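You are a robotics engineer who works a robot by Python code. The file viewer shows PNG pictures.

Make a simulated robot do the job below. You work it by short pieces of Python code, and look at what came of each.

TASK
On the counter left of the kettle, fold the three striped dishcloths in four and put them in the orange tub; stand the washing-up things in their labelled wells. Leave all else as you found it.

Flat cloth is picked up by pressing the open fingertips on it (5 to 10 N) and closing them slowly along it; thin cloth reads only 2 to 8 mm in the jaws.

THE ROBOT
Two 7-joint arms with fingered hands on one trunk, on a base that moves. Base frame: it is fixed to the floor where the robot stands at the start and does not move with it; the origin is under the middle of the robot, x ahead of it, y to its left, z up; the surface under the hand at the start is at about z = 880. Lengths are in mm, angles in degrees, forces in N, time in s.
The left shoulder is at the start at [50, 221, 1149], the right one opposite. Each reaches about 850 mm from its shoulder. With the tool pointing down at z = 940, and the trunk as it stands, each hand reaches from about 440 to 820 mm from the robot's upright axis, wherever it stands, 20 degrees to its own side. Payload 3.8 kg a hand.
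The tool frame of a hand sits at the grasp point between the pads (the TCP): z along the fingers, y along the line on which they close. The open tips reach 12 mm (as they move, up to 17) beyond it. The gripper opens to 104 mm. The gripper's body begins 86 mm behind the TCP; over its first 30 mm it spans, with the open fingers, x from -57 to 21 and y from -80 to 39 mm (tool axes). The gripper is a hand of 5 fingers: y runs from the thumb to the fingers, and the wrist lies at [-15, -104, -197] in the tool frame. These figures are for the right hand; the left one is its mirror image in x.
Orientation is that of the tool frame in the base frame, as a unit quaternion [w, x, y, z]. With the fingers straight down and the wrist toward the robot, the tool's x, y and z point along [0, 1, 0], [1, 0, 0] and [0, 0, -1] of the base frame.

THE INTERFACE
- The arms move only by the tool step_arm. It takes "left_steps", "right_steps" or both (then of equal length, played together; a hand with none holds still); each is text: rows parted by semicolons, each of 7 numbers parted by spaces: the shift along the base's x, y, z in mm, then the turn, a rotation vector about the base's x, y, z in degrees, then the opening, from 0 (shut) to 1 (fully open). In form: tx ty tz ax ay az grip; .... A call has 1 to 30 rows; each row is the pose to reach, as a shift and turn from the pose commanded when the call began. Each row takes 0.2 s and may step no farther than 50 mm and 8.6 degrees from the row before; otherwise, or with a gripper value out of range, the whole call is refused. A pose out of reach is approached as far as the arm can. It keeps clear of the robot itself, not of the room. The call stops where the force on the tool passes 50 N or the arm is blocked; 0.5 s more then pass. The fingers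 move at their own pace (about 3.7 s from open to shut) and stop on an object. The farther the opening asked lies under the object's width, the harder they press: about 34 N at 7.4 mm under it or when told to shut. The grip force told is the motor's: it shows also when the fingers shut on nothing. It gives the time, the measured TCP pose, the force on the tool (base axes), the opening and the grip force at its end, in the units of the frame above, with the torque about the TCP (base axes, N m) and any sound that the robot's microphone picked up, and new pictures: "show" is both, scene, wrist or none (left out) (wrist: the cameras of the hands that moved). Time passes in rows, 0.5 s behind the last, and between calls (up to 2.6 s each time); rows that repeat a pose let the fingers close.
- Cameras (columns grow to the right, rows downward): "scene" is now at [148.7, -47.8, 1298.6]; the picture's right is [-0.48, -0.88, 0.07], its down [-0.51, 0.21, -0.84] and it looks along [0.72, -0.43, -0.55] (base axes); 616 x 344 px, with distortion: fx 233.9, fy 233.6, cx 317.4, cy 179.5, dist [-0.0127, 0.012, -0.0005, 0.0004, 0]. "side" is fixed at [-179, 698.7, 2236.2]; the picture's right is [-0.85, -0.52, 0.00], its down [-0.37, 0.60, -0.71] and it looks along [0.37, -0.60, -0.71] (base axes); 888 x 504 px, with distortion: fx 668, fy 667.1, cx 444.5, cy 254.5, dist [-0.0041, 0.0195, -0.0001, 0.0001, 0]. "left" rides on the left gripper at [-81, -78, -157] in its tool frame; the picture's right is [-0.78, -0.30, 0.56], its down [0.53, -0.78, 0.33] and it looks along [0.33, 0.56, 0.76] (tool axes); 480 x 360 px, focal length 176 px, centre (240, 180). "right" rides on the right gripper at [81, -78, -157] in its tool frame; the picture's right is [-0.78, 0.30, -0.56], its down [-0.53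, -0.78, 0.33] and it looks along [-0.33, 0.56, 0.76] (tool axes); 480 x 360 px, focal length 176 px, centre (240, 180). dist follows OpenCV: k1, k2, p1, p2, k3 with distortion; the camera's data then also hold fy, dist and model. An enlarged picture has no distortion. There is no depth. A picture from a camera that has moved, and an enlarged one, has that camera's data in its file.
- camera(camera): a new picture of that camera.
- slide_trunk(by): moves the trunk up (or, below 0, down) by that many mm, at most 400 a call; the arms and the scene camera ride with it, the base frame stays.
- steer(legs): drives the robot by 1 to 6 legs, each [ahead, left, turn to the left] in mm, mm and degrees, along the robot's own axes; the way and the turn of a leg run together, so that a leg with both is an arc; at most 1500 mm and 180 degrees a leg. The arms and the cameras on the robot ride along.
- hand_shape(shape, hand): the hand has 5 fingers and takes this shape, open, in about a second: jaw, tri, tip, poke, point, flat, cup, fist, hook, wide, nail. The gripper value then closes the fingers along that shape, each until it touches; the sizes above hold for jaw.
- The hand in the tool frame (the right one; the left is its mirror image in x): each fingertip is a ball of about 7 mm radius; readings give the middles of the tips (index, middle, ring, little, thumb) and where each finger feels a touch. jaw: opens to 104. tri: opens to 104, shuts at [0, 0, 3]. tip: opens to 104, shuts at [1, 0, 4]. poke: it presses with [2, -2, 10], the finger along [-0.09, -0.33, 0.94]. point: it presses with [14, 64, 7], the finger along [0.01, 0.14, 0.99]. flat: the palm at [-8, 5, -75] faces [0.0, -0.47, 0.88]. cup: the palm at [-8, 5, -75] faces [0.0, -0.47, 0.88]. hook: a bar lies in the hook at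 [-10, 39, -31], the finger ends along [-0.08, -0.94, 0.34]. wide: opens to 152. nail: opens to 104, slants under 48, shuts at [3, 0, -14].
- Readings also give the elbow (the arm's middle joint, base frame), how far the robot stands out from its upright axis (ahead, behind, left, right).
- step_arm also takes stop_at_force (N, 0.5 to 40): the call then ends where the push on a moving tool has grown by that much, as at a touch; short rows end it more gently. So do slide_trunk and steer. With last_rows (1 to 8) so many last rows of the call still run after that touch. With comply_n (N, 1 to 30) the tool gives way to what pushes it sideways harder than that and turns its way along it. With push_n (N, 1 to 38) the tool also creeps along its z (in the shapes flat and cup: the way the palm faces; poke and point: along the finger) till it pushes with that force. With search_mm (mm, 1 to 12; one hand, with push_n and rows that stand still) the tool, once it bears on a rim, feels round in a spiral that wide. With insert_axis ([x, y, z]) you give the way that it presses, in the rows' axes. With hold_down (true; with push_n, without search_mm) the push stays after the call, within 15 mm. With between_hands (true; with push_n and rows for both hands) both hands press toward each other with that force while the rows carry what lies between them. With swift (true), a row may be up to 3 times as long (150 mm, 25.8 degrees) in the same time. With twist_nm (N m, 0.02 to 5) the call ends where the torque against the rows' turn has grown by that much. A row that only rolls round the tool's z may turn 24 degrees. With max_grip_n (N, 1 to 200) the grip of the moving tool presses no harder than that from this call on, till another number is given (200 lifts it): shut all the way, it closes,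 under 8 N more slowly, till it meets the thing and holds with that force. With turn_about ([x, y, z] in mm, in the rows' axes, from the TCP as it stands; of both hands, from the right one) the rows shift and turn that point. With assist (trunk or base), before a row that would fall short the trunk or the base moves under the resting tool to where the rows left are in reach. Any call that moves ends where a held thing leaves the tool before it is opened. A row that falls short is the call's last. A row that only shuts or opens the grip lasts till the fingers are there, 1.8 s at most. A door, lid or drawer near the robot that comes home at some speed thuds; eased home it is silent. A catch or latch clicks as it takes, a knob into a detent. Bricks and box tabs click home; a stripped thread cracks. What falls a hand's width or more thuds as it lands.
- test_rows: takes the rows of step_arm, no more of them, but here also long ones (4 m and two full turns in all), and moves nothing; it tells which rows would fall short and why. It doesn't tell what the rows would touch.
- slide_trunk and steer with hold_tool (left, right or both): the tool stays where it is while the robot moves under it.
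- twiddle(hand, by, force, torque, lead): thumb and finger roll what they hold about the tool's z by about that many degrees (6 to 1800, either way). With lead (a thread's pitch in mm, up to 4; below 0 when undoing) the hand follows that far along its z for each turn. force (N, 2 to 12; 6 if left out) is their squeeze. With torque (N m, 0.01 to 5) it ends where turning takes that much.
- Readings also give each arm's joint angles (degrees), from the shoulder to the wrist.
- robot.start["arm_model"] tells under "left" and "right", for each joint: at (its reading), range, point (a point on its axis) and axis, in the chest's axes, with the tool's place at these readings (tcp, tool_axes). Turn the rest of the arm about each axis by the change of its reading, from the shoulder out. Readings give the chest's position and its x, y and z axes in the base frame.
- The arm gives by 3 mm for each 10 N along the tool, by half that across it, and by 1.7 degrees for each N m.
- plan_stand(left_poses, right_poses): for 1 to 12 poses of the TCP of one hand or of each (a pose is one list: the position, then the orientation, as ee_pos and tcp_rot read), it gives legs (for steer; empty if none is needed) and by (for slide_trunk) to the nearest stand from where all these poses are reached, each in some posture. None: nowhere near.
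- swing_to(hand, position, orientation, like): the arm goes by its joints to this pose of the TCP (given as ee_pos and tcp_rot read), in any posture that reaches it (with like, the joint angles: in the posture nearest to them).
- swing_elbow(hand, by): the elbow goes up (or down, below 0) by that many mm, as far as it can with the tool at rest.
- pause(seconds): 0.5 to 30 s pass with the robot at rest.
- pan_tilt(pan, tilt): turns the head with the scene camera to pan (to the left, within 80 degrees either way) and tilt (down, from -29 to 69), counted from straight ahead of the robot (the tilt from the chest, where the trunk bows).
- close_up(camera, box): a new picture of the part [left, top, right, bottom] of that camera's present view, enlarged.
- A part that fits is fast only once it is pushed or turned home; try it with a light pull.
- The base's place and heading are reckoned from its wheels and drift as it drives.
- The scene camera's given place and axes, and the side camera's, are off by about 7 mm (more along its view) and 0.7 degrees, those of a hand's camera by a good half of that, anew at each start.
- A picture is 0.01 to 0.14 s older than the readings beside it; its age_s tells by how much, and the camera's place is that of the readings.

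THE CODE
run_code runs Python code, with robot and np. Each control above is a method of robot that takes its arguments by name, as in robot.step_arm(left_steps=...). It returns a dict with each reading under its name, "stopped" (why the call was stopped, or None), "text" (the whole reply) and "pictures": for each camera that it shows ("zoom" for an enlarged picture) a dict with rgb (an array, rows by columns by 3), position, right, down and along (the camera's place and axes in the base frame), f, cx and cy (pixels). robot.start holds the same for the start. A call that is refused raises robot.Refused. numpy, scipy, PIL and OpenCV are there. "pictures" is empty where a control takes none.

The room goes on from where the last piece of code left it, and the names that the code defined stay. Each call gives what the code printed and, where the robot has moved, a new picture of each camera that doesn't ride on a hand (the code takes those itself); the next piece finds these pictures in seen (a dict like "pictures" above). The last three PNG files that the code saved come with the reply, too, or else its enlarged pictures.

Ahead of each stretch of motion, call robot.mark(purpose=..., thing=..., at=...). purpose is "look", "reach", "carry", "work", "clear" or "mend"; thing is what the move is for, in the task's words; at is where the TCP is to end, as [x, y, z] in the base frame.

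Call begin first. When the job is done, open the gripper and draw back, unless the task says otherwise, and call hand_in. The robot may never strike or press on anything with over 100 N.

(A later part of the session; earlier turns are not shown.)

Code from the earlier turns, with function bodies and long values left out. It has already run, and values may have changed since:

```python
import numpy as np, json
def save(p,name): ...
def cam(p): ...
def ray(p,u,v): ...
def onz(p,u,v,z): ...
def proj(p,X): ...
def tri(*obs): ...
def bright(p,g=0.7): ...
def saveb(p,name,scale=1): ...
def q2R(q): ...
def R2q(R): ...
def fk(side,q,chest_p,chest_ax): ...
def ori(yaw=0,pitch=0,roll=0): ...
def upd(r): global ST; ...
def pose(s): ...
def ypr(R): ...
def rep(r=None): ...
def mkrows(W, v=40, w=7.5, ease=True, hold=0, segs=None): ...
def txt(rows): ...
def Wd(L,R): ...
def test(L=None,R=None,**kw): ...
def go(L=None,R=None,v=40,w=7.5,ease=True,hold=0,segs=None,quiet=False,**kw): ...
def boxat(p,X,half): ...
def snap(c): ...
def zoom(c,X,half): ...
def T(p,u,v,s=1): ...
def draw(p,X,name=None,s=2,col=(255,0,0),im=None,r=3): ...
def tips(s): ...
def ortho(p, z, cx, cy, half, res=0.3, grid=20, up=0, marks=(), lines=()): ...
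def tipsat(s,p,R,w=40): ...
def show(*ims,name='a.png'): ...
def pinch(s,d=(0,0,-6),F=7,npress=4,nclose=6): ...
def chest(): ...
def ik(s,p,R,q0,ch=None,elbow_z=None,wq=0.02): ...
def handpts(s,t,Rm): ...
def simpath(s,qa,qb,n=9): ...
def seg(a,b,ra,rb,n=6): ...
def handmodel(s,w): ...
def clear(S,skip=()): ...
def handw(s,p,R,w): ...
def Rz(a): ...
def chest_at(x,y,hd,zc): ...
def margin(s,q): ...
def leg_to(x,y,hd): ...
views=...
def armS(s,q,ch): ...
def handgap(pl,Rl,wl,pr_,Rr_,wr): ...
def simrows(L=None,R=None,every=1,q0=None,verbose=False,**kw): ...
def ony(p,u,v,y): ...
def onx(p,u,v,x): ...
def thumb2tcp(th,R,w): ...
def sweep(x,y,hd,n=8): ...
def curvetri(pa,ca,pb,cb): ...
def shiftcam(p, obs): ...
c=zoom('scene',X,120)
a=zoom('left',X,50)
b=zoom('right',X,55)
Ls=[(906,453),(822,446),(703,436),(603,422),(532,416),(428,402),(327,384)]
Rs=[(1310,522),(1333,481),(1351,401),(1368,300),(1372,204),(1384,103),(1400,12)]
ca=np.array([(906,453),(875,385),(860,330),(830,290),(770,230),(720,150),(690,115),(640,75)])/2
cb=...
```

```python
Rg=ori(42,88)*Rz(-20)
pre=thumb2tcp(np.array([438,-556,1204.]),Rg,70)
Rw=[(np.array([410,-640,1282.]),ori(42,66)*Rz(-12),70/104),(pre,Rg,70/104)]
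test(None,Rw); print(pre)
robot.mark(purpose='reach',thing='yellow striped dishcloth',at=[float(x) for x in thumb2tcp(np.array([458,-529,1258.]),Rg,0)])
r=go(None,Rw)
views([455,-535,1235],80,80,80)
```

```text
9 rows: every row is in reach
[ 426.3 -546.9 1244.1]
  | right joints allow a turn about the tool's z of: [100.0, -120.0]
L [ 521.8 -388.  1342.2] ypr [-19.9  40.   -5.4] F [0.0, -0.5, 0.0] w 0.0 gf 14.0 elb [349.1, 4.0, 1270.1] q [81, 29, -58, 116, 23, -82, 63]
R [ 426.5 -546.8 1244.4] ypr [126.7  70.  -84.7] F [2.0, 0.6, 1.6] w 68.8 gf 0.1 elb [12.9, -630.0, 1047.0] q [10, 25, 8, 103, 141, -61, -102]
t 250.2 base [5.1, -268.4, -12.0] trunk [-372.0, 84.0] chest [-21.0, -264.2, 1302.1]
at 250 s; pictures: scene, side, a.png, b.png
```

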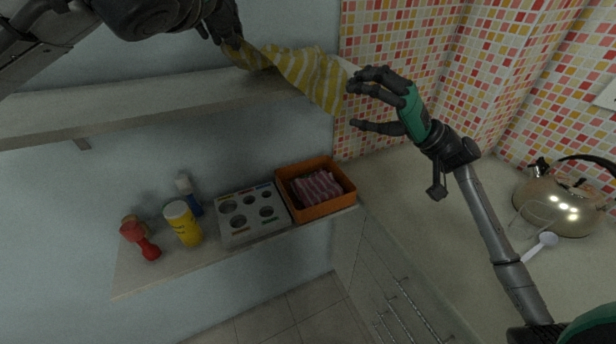

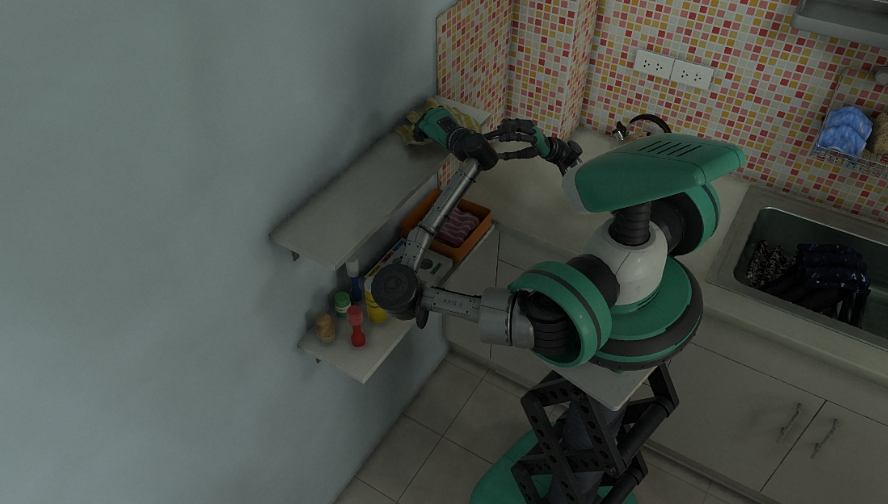

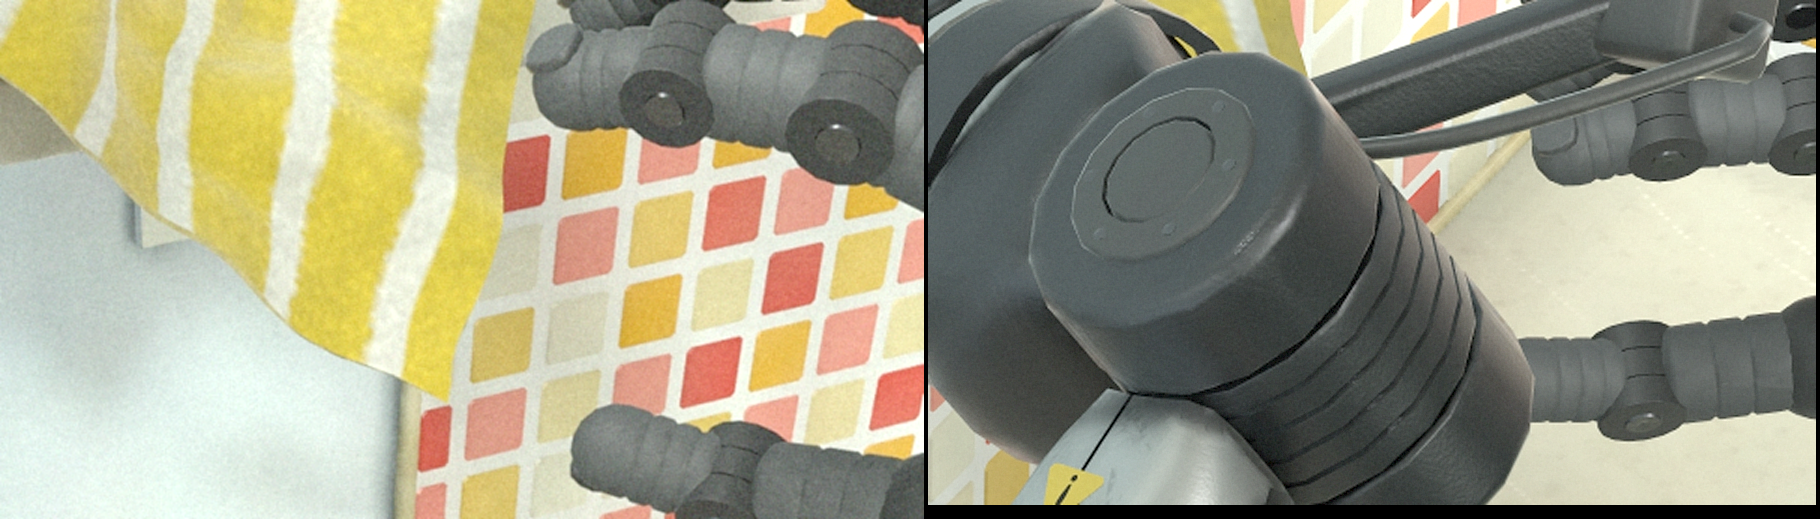

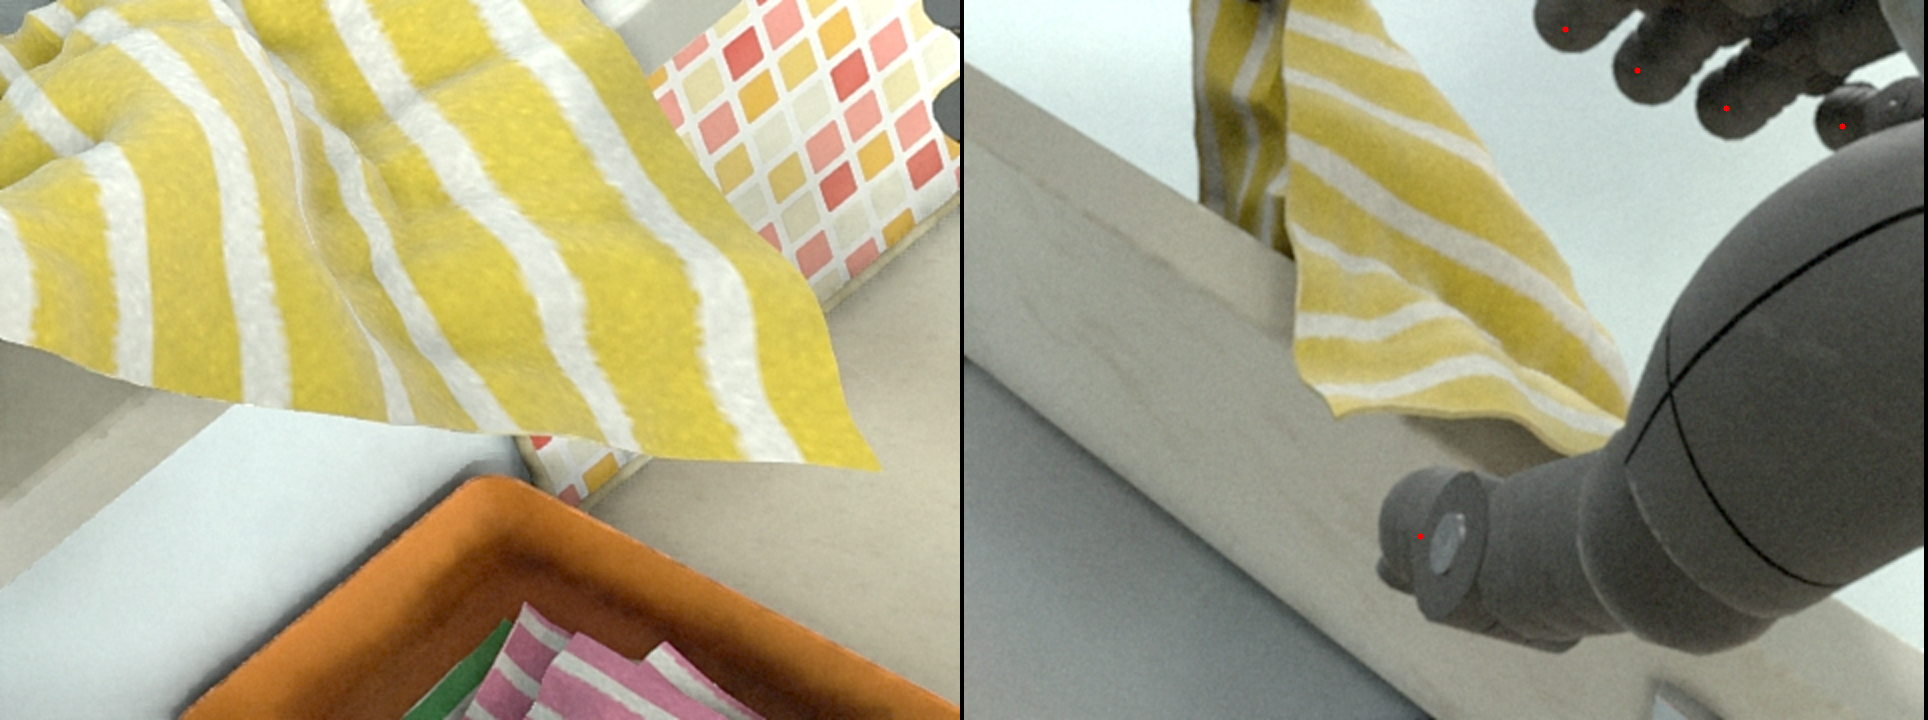

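```python
tl=T(a,880,471,2); tr_=T(b,1338-964,417,2); ts=T(c,448,402,1.5)
print(tri(tl,tr_)); print(tri(tr_,ts)); print(tri(tl,ts))
print(np.round(tips('right'),1))
# thumb & index tips through scene + right cameras
print('thumb',tri(T(b,1420-964,520,2),T(c,610,447,1.5)))
print('index',tri(T(b,1568-964,20,2),T(c,570,85,1.5)))
```

```text
(array([ 446.2, -532.7, 1214.4]), [1.6, 1.6])
(array([ 447.3, -530.5, 1213.5]), [0.6, 0.6])
(array([ 447.3, -532.4, 1213.7]), [2.3, 2.3])
[[ 417.7 -529.4 1279.9]
 [ 427.8 -539.8 1287. ]
 [ 435.4 -554.3 1294. ]
 [ 434.7 -573.6 1300.8]
 [ 437.9 -556.6 1203.2]]
thumb (array([ 434.7, -556.5, 1204. ]), [0.2, 0.2])
index (array([ 416.6, -528.9, 1280.7]), [0.4, 0.4])
at 250 s; pictures: none, as the robot has not moved
```

```python
th=[((455,-542,1199),70),((471,-529,1205),70),((470,-529,1226),58),((463,-529,1246),34),((458,-529,1257),0)]
Rw=[(thumb2tcp(np.array(t,float),Rg,w),Rg,w/104) for t,w in th]
test(None,Rw,segs=[1,1,3,4,5])
robot.mark(purpose='reach',thing='yellow striped dishcloth',at=[float(x) for x in Rw[-1][0]])
r=go(None,Rw,segs=[1,1,3,4,5],ease=False,hold=3)
views([455,-530,1260],70,70,70)
```

```text
15 rows: every row is in reach
  | left_mean force: [0.07, -0.48, 0.16]
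  | right_mean force: [2.14, 0.56, 1.91]
  | right joints allow a turn about the tool's z of: [100.0, -120.0]
L [ 521.9 -388.  1342.4] ypr [-19.9  40.   -5.4] F [0.1, -0.5, 0.2] w 0.0 gf 14.0 elb [349.1, 4.0, 1270.1] q [81, 29, -58, 116, 23, -82, 63]
R [ 454.  -529.7 1264. ] ypr [126.2  69.7 -83.5] F [2.1, 0.5, 1.9] w 0.0 gf 12.7 elb [42.0, -632.1, 1055.1] q [16, 25, 4, 101, 139, -58, -100]
t 254.7 base [5.1, -268.5, -12.0] trunk [-372.0, 84.0] chest [-20.9, -264.3, 1302.4]
at 255 s; pictures: scene, side, a.png, b.png
```

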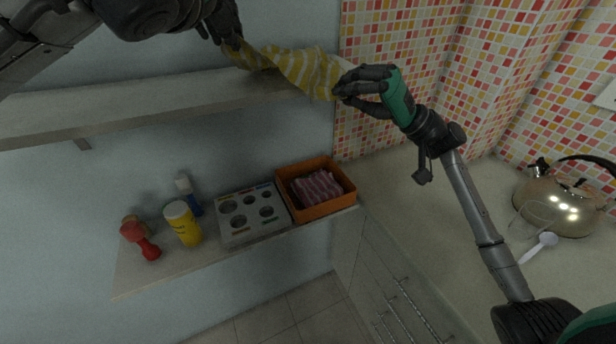

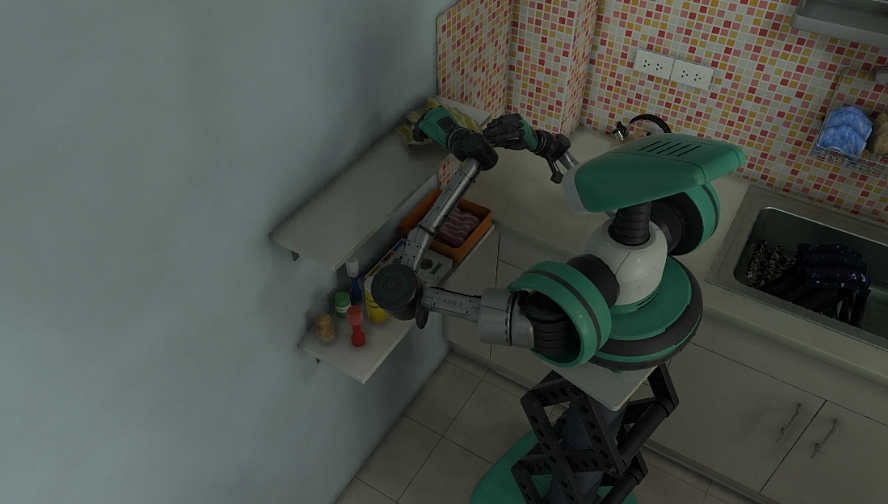

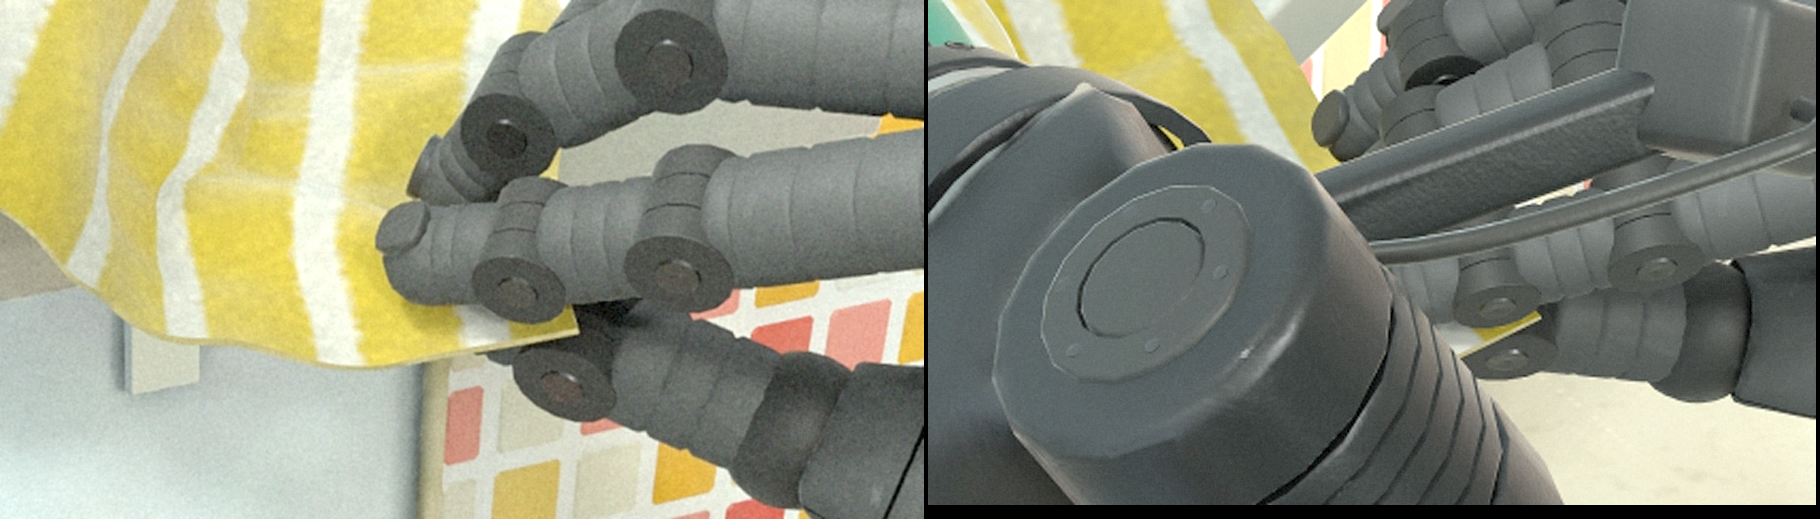

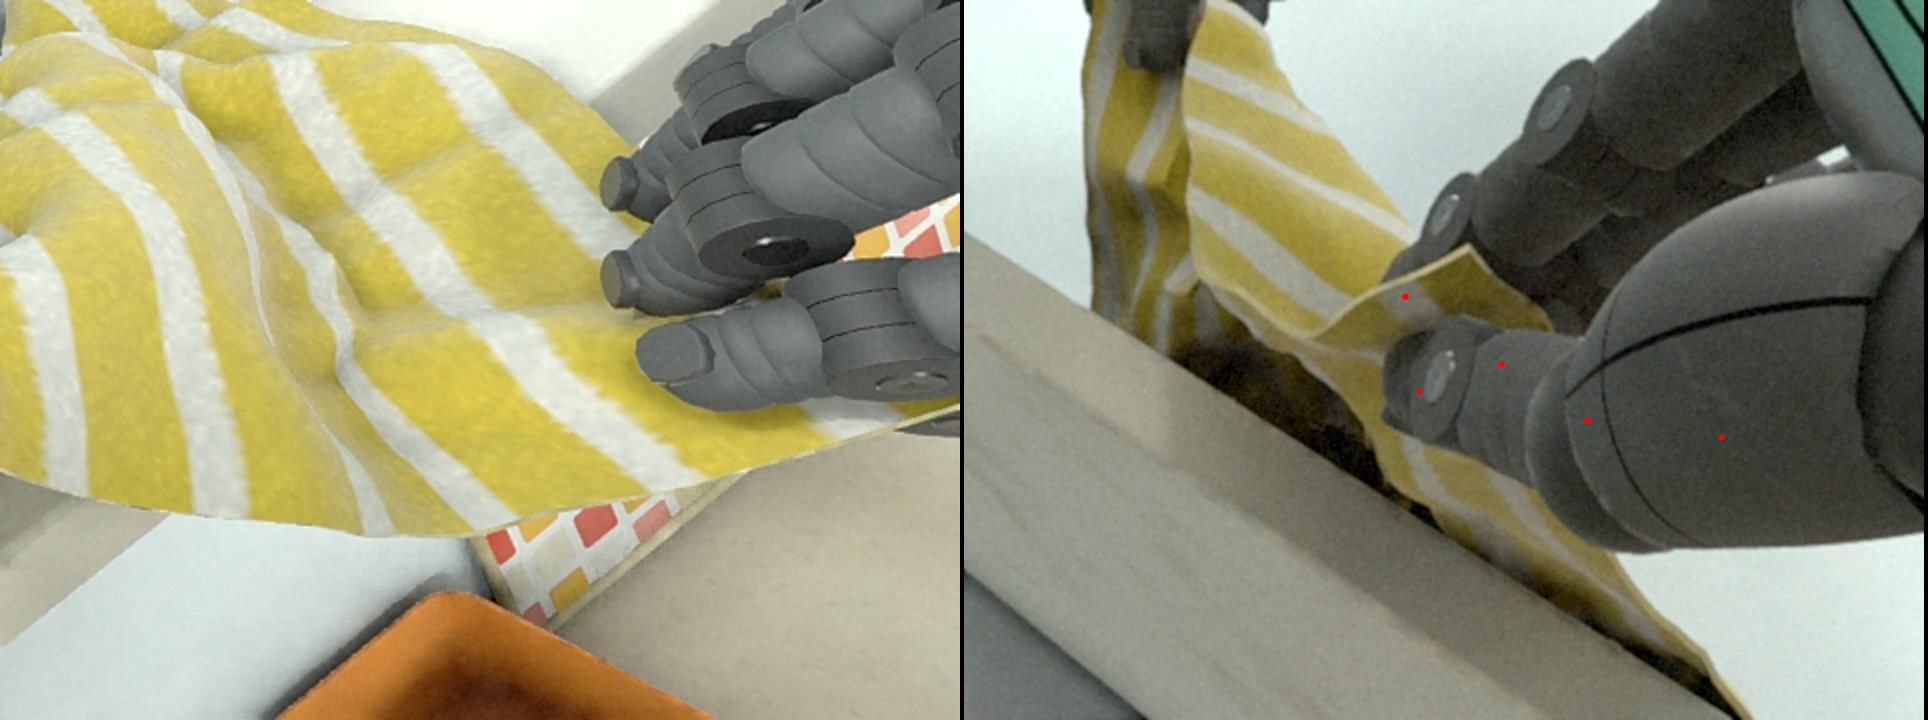

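```python
Lw=[(np.array([490,-402,1372.]),ori(-28,37)*Rz(-4),0),(np.array([442,-428,1385.]),ori(-28,31),0),(np.array([402,-480,1345.]),ori(-26,27),0),(np.array([378,-535,1275.]),ori(-24,24),0)]
Rw=[(np.array([436,-560,1325.]),ori(50,66)*Rz(-17),0),(np.array([410,-602,1378.]),ori(56,44)*Rz(-10),0),(np.array([384,-657,1345.]),ori(52,32),0),(np.array([378,-713,1279.]),ori(44,26),0)]
print([round(np.linalg.norm(l[0]-r_[0])) for l,r_ in zip(Lw,Rw)])
test(Lw,Rw)
print(simrows(Lw,Rw))
print([handgap(l[0],l[1],0,r_[0],r_[1],0) for l,r_ in zip(Lw,Rw)])
```

```text
[173, 177, 178, 178]
12 rows: every row is in reach
left arm [('ushelf', (96, 1)), ('brk1', (184, 1))] hand [('ushelf', (73, 0, 36)), ('wall', (142, 0, 18)), ('brk2', (201, 11, 9))] mrg 12 elb [ 338. -162. 1302.]
right arm [('counter', (131, 0)), ('ushelf', (141, 0))] hand [('ushelf', (39, 0, 18)), ('brk2', (125, 0, 27)), ('wall', (207, 0, 27))] mrg 26 elb [ -35. -781. 1277.]
{'left': (96, 73), 'right': (131, 39)}
[(np.float64(144.0), (np.int64(0), np.int64(0))), (np.float64(144.0), (np.int64(0), np.int64(0))), (np.float64(143.0), (np.int64(3), np.int64(3))), (np.float64(139.0), (np.int64(3), np.int64(3)))]
at 255 s; pictures: scene, side
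```

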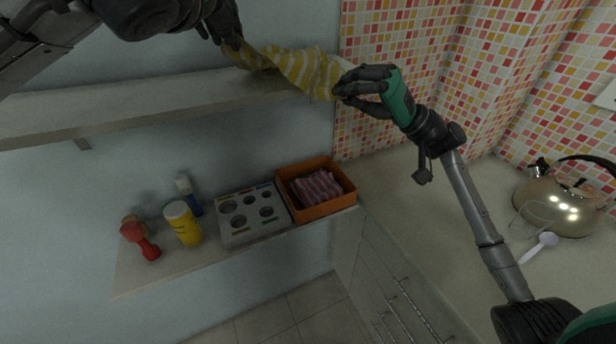

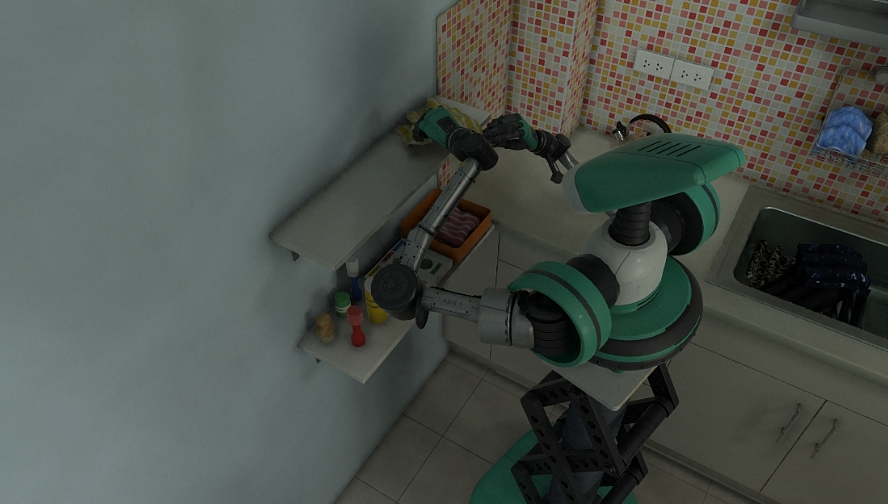

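```python
robot.mark(purpose='carry',thing='yellow striped dishcloth',at=[378,-535,1275])
r=go(Lw,Rw,v=22)
views([390,-625,1180],170,170,170)
print(sweep(-2,-270,-42))
```

```text
| left joints allow a turn about the tool's z of: [160.0, -70.0]
  | right joints allow a turn about the tool's z of: [80.0, -60.0]
L [ 377.8 -535.1 1274.5] ypr [-24.4  24.    0. ] F [-0.1, -0.2, -0.2] w 0.0 gf 13.7 elb [340.1, -147.9, 1341.9] q [98, -1, -77, 102, 37, -97, 81]
R [ 377.  -713.7 1278.7] ypr [43.8 25.8  0.1] F [0.9, 0.4, 0.5] w 0.0 gf 14.6 elb [-38.0, -782.0, 1283.0] q [39, 82, -14, 92, 132, -71, -49]
t 258.7 base [5.1, -268.5, -12.0] trunk [-372.0, 84.0] chest [-21.2, -264.8, 1302.8]
sweep [(('left', 'ushelf'), (112, 3, 74)), (('right', 'ushelf'), (169, 0, 9)), (('left', 'brk2'), (212, 0, 18)), (('left', 'brk1'), (235, 0, 74))]
112
at 259 s; pictures: scene, side, a.png, b.png
```

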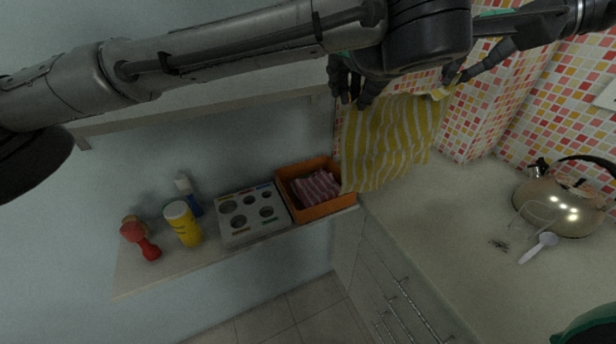

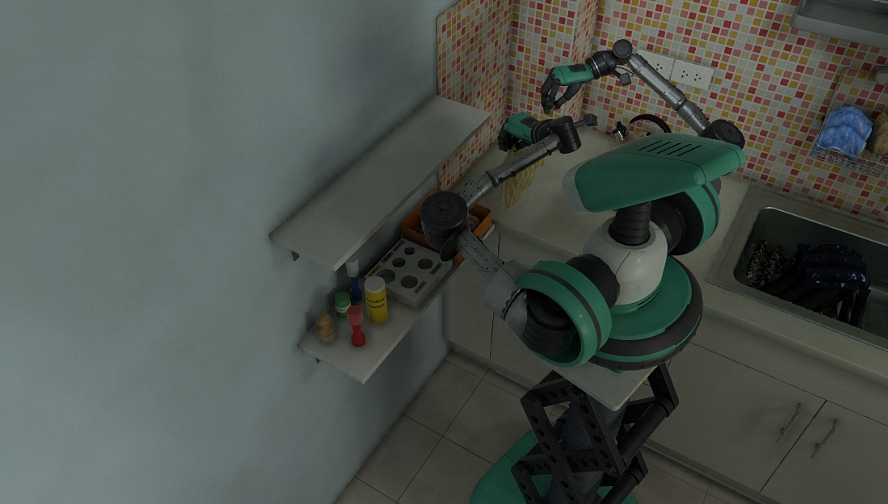

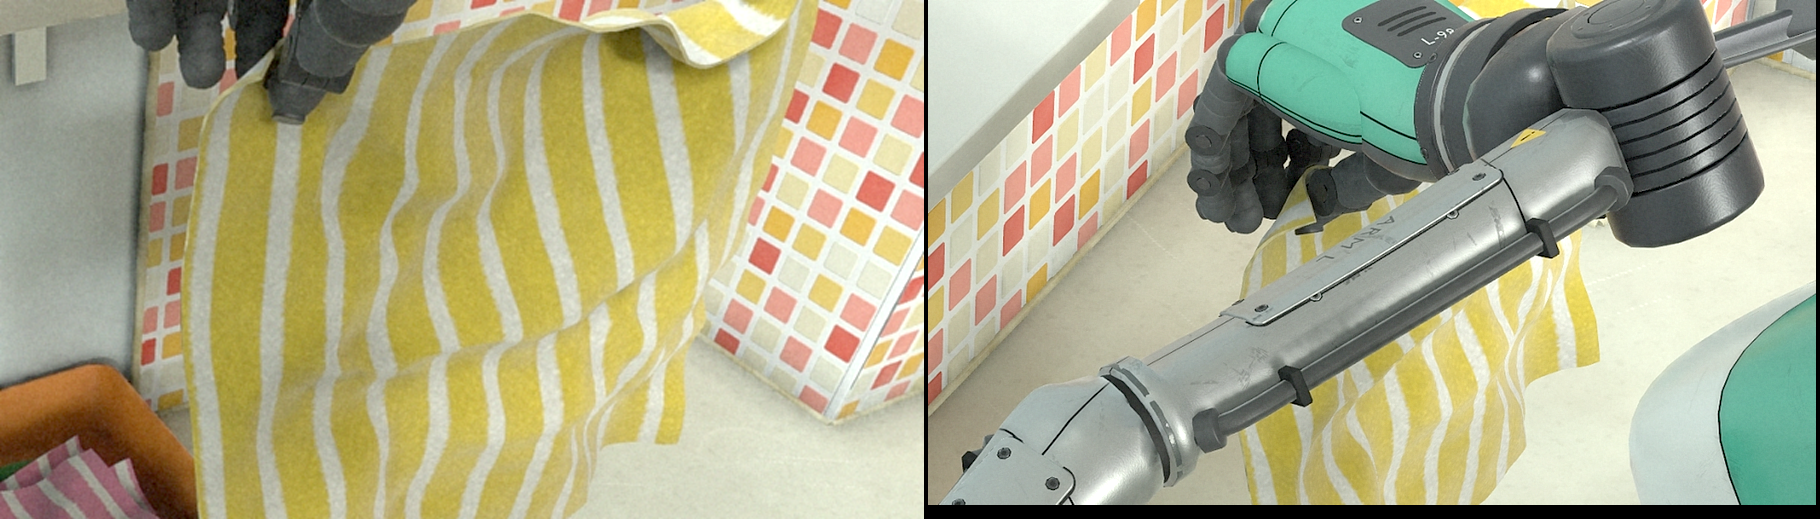

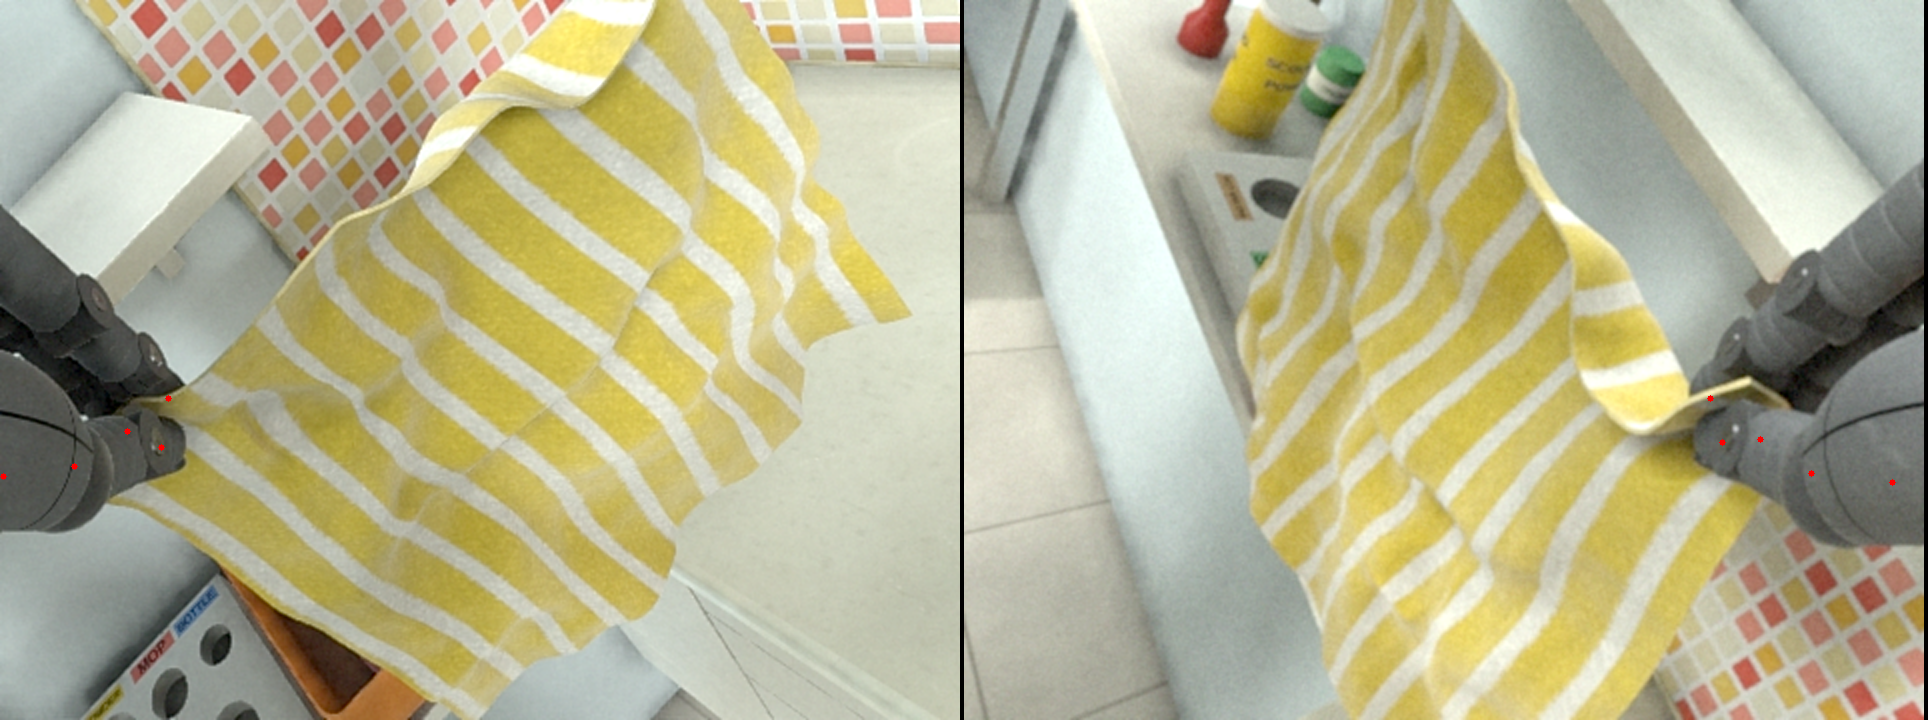

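```python
robot.mark(purpose='carry',thing='yellow striped dishcloth',at=[190,-686,1275])
lg=leg_to(-2,-270,-42); print(lg)
r=robot.steer(legs=[lg]); upd(r); rep(r)
views([200,-780,1150],170,170,170)
```

```text
[-5.7, -4.6, -30.0]
L [ 189.8 -688.5 1274.7] ypr [-54.   24.1   0.4] F [-0.1, -0.2, -0.2] w 0.0 gf 14.3 elb [347.0, -335.1, 1343.0] q [98, -1, -77, 101, 37, -98, 81]
R [  99.5 -842.3 1278.8] ypr [14.  25.8  0.2] F [1.0, 0.1, -0.1] w 0.0 gf 13.5 elb [-295.0, -694.1, 1283.2] q [39, 82, -14, 92, 132, -71, -49]
t 261.4 base [-3.6, -270.9, -41.8] trunk [-373.0, 83.0] chest [-21.5, -255.1, 1302.9]
at 262 s; pictures: scene, side, a.png, b.png
```

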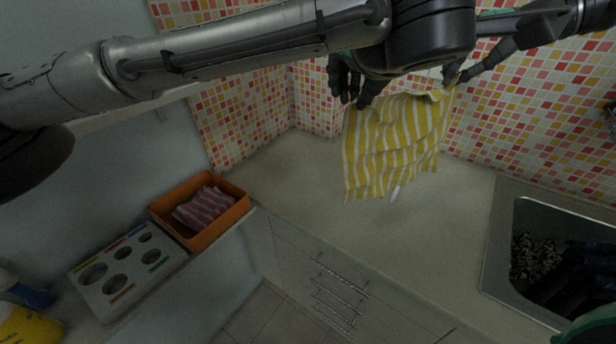

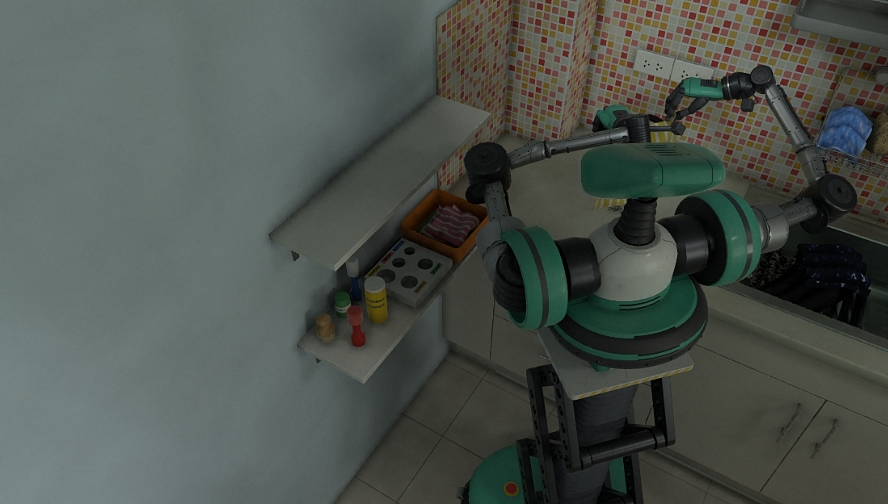

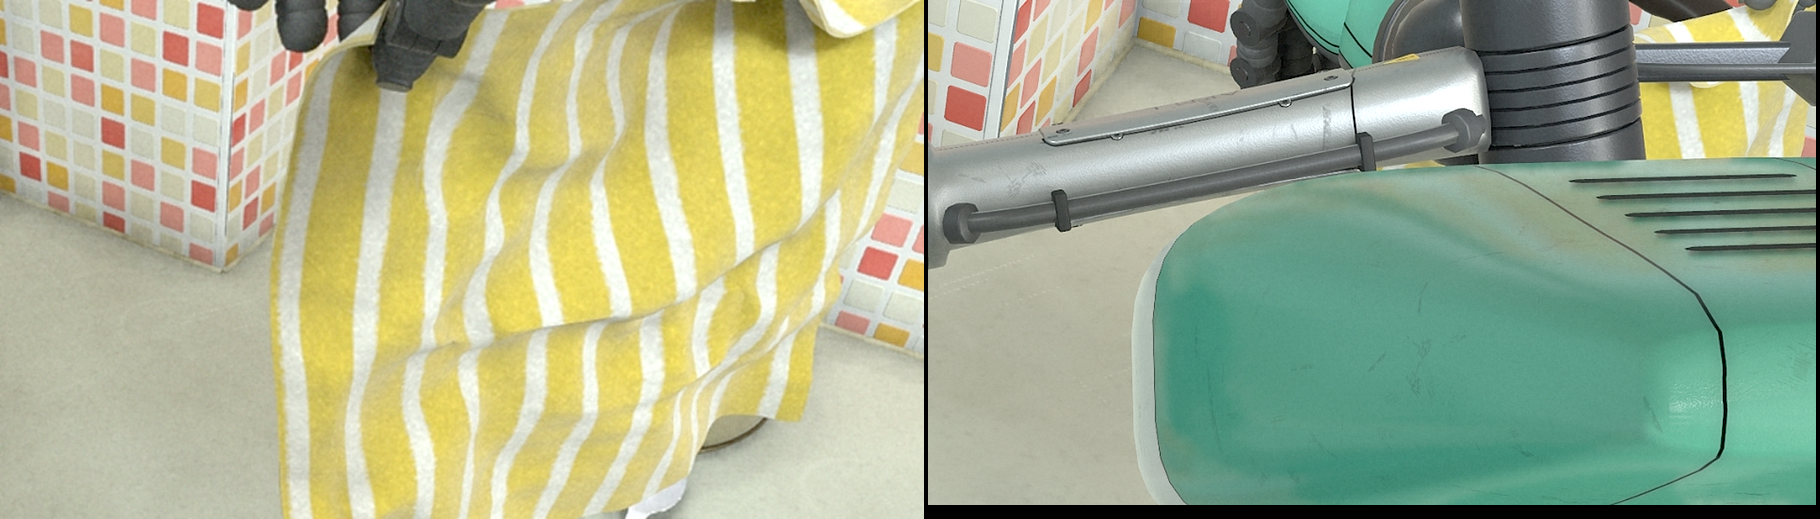

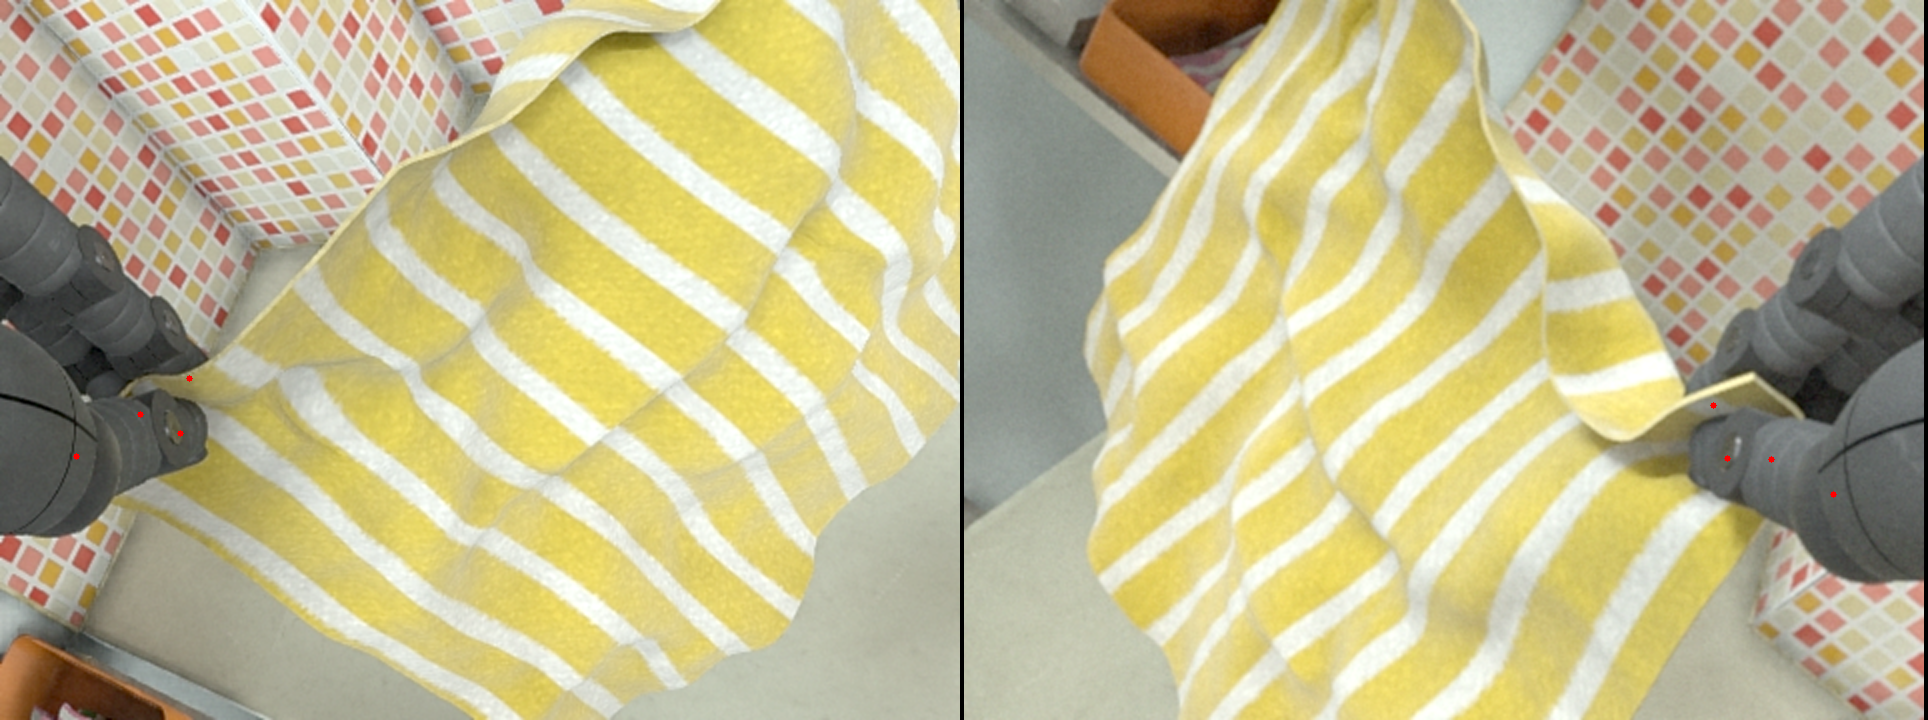

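```python
yl,yr=-668,-854
Lw=[(np.array([250,-674,1215.]),ori(-50,21),0),(np.array([281,yl,1122.]),ori(-46,19),0)]
Rw=[(np.array([215,-853,1220.]),ori(9,23),0),(np.array([281,yr,1128.]),ori(6,21),0)]
print([round(np.linalg.norm(l[0]-r_[0])) for l,r_ in zip(Lw,Rw)])
test(Lw,Rw,v=25)
print(simrows(Lw,Rw))
robot.mark(purpose='carry',thing='yellow striped dishcloth',at=[281,yl,1122])
r=go(Lw,Rw,v=25)
views([290,-760,960],190,190,190)
```

```text
[182, 186]
11 rows: every row is in reach
left arm [('ushelf', (56, 7)), ('wall', (235, 6))] hand [('ushelf', (182, 7, 35)), ('counter', (231, 7, 36)), ('tubF', (248, 7, 18))] mrg 18 elb [ 391. -289. 1269.]
right arm [('kettle', (187, 7)), ('glass', (257, 7))] hand [('kettle', (149, 7, 27)), ('glass', (166, 7, 36)), ('counter', (237, 7, 36))] mrg 38 elb [-159. -720. 1199.]
{'left': (56, 182), 'right': (187, 149)}
  | left joints allow a turn about the tool's z of: [230.0, -100.0]
  | right joints allow a turn about the tool's z of: [200.0, -70.0]
L [ 280.1 -667.9 1121.9] ypr [-46.   19.   -0.2] F [-0.2, -0.4, -0.2] w 0.0 gf 13.8 elb [391.0, -288.0, 1268.0] q [84, 12, -89, 105, 27, -90, 88]
R [ 280.4 -853.7 1128. ] ypr [ 5.9 21.3 -0. ] F [0.2, 0.2, 0.0] w 0.0 gf 13.5 elb [-160.0, -718.9, 1198.0] q [52, 51, -37, 82, 96, -57, -38]
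t 265.6 base [-3.7, -270.9, -41.8] trunk [-373.0, 83.0] chest [-22.3, -254.7, 1303.0]
at 266 s; pictures: scene, side, a.png, b.png
```

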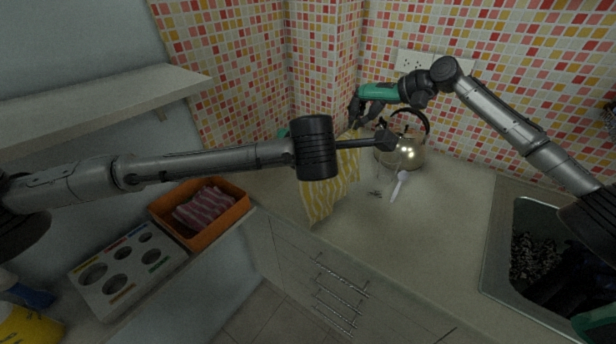

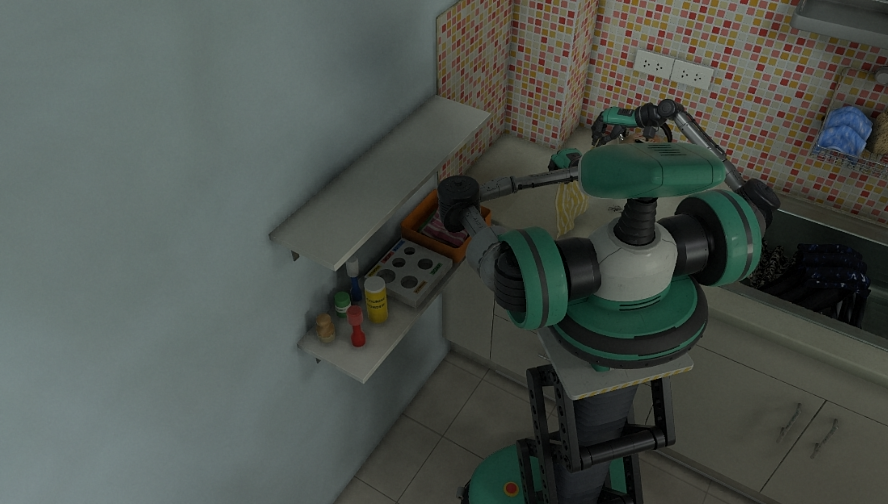

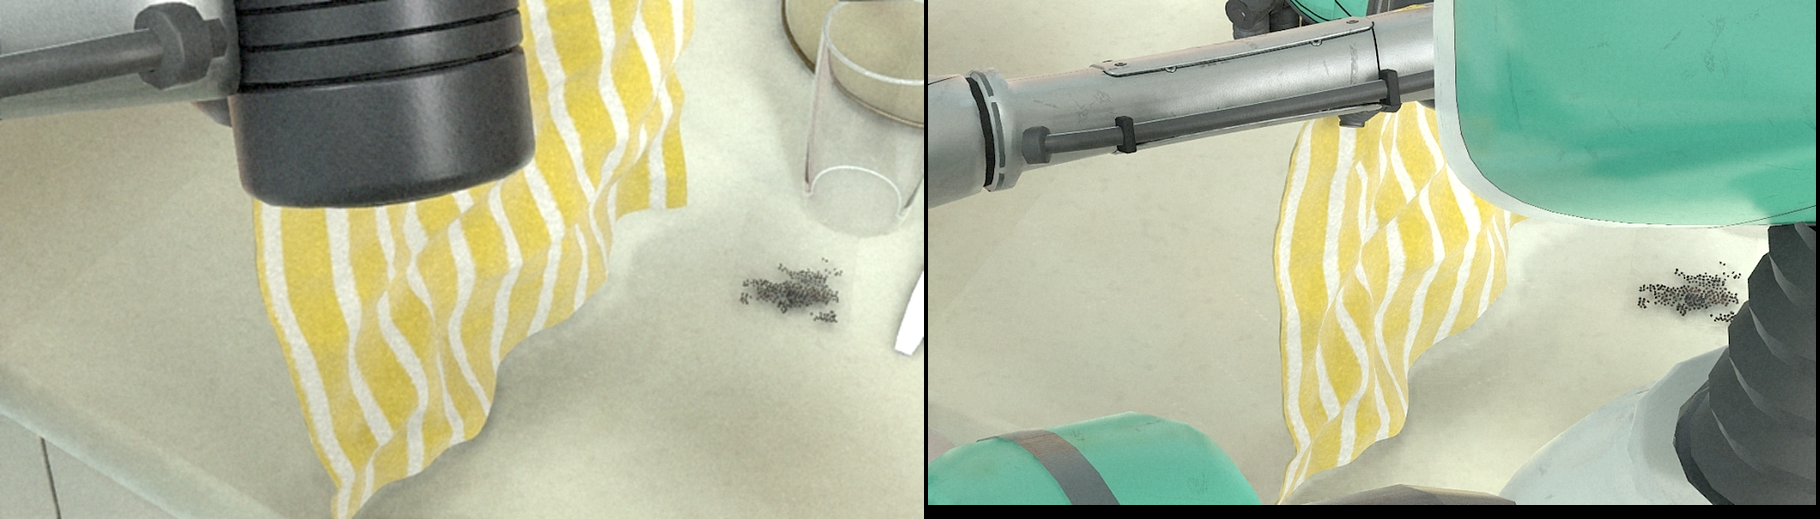

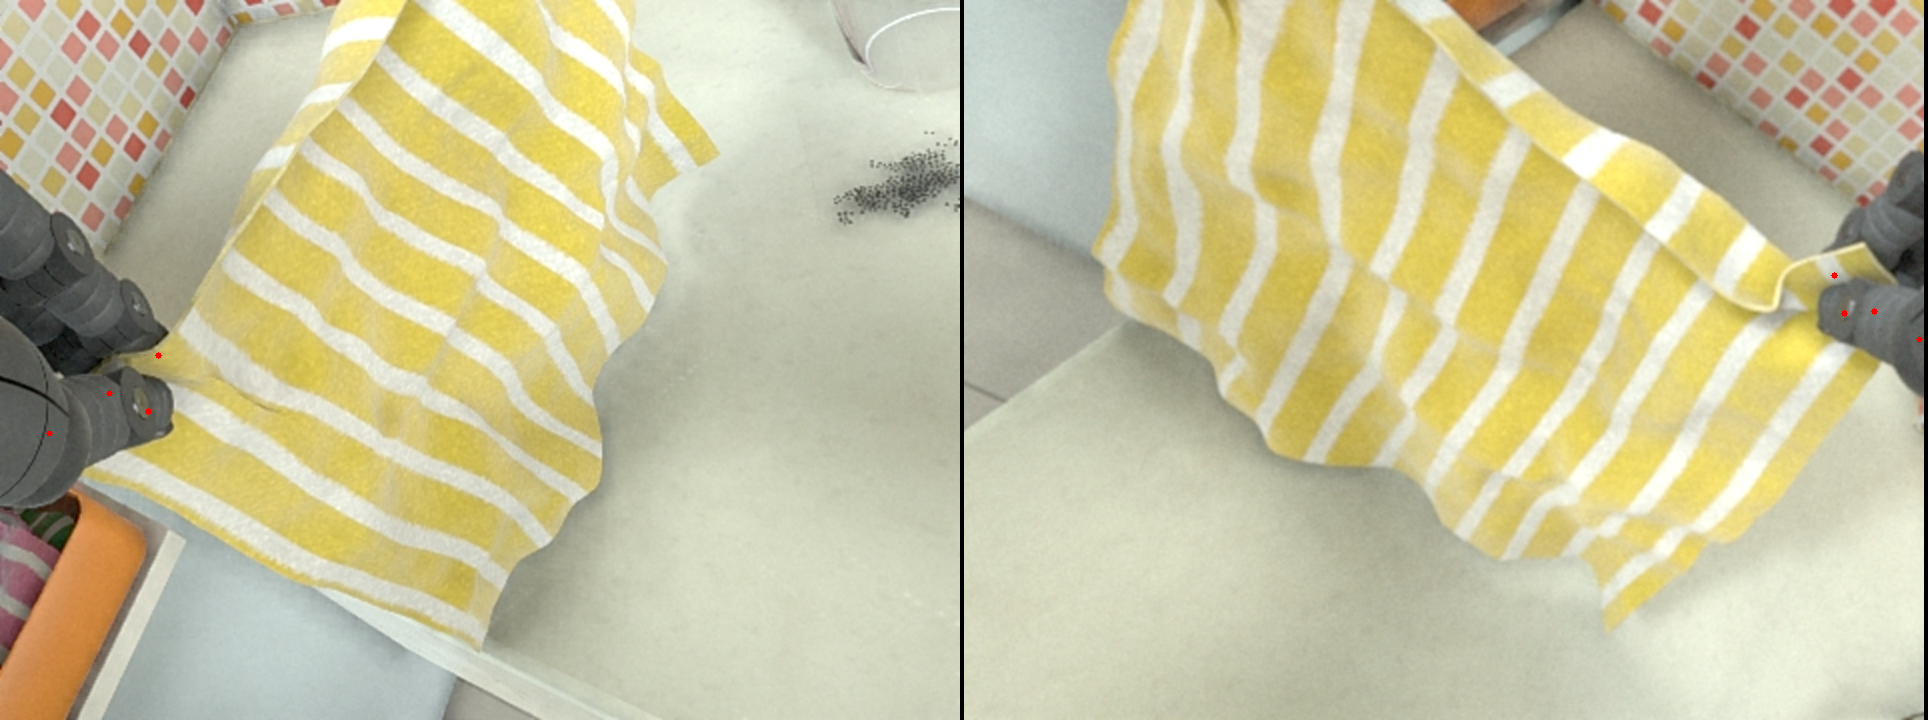

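```python
print('D left',tri(T(a,480,652,2),T(b,1093-964,252,2)))
print('C right',tri(T(a,719,156,2),T(b,1608-964,632,2)), tri(T(a,719,156,2),T(c,686,206,1.5)))
print('mid',tri(T(a,600,447,2),T(b,1316-964,462,2)))
print('mid2',tri(T(a,650,305,2),T(b,1465-964,536,2)))
print('top right corner',tri(T(b,1862-964,244,2),T(b,1862-964,244,2)) if False else '')
print(np.round(tips('left')),np.round(tips('right')))
```

```text
D left (array([ 265.4, -660.1,  955.2]), [6.1, 6.1])
C right (array([ 246.6, -890. ,  923.2]), [3.4, 3.4]) (array([ 259.4, -927.2,  874.8]), [0.3, 0.3])
mid (array([ 261.5, -754.6,  908.5]), [1.7, 1.7])
mid2 (array([ 258.7, -819.2,  913. ]), [2.9, 2.9])
top right corner 
[[ 280. -676. 1119.]
 [ 291. -664. 1118.]
 [ 300. -648. 1122.]
 [ 310. -637. 1135.]
 [ 277. -663. 1116.]] [[ 286. -848. 1125.]
 [ 285. -864. 1124.]
 [ 283. -880. 1127.]
 [ 283. -896. 1140.]
 [ 276. -854. 1124.]]
at 266 s; pictures: none, as the robot has not moved
```

```python
P=[(285,1096,-46,19,6,21),(300,1068,-44,19,5,22),(347,1024,-39,19,2,24),(428,970,-32,19,-3,27)]
Lw=[(np.array([x,yl,z],float),ori(a1,p1),0) for x,z,a1,p1,a2,p2 in P]
Rw=[(np.array([x,yr,z+4],float),ori(a2,p2),0) for x,z,a1,p1,a2,p2 in P]
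test(Lw,Rw,v=20)
print(simrows(Lw,Rw))
```

```text
13 rows: every row is in reach
left arm [('ushelf', (55, 2)), ('powder', (194, 6))] hand [('tubF', (40, 6, 18)), ('tubR', (40, 6, 18)), ('counter', (79, 6, 36))] mrg 26 elb [ 390. -265. 1210.]
right arm [('glass', (104, 6)), ('kettle', (138, 3))] hand [('counter', (82, 6, 36)), ('glass', (106, 6, 63)), ('kettle', (140, 3, 59))] mrg 40 elb [ -17. -666. 1153.]
{'left': (55, 40), 'right': (104, 82)}
at 269 s; pictures: scene, side
```

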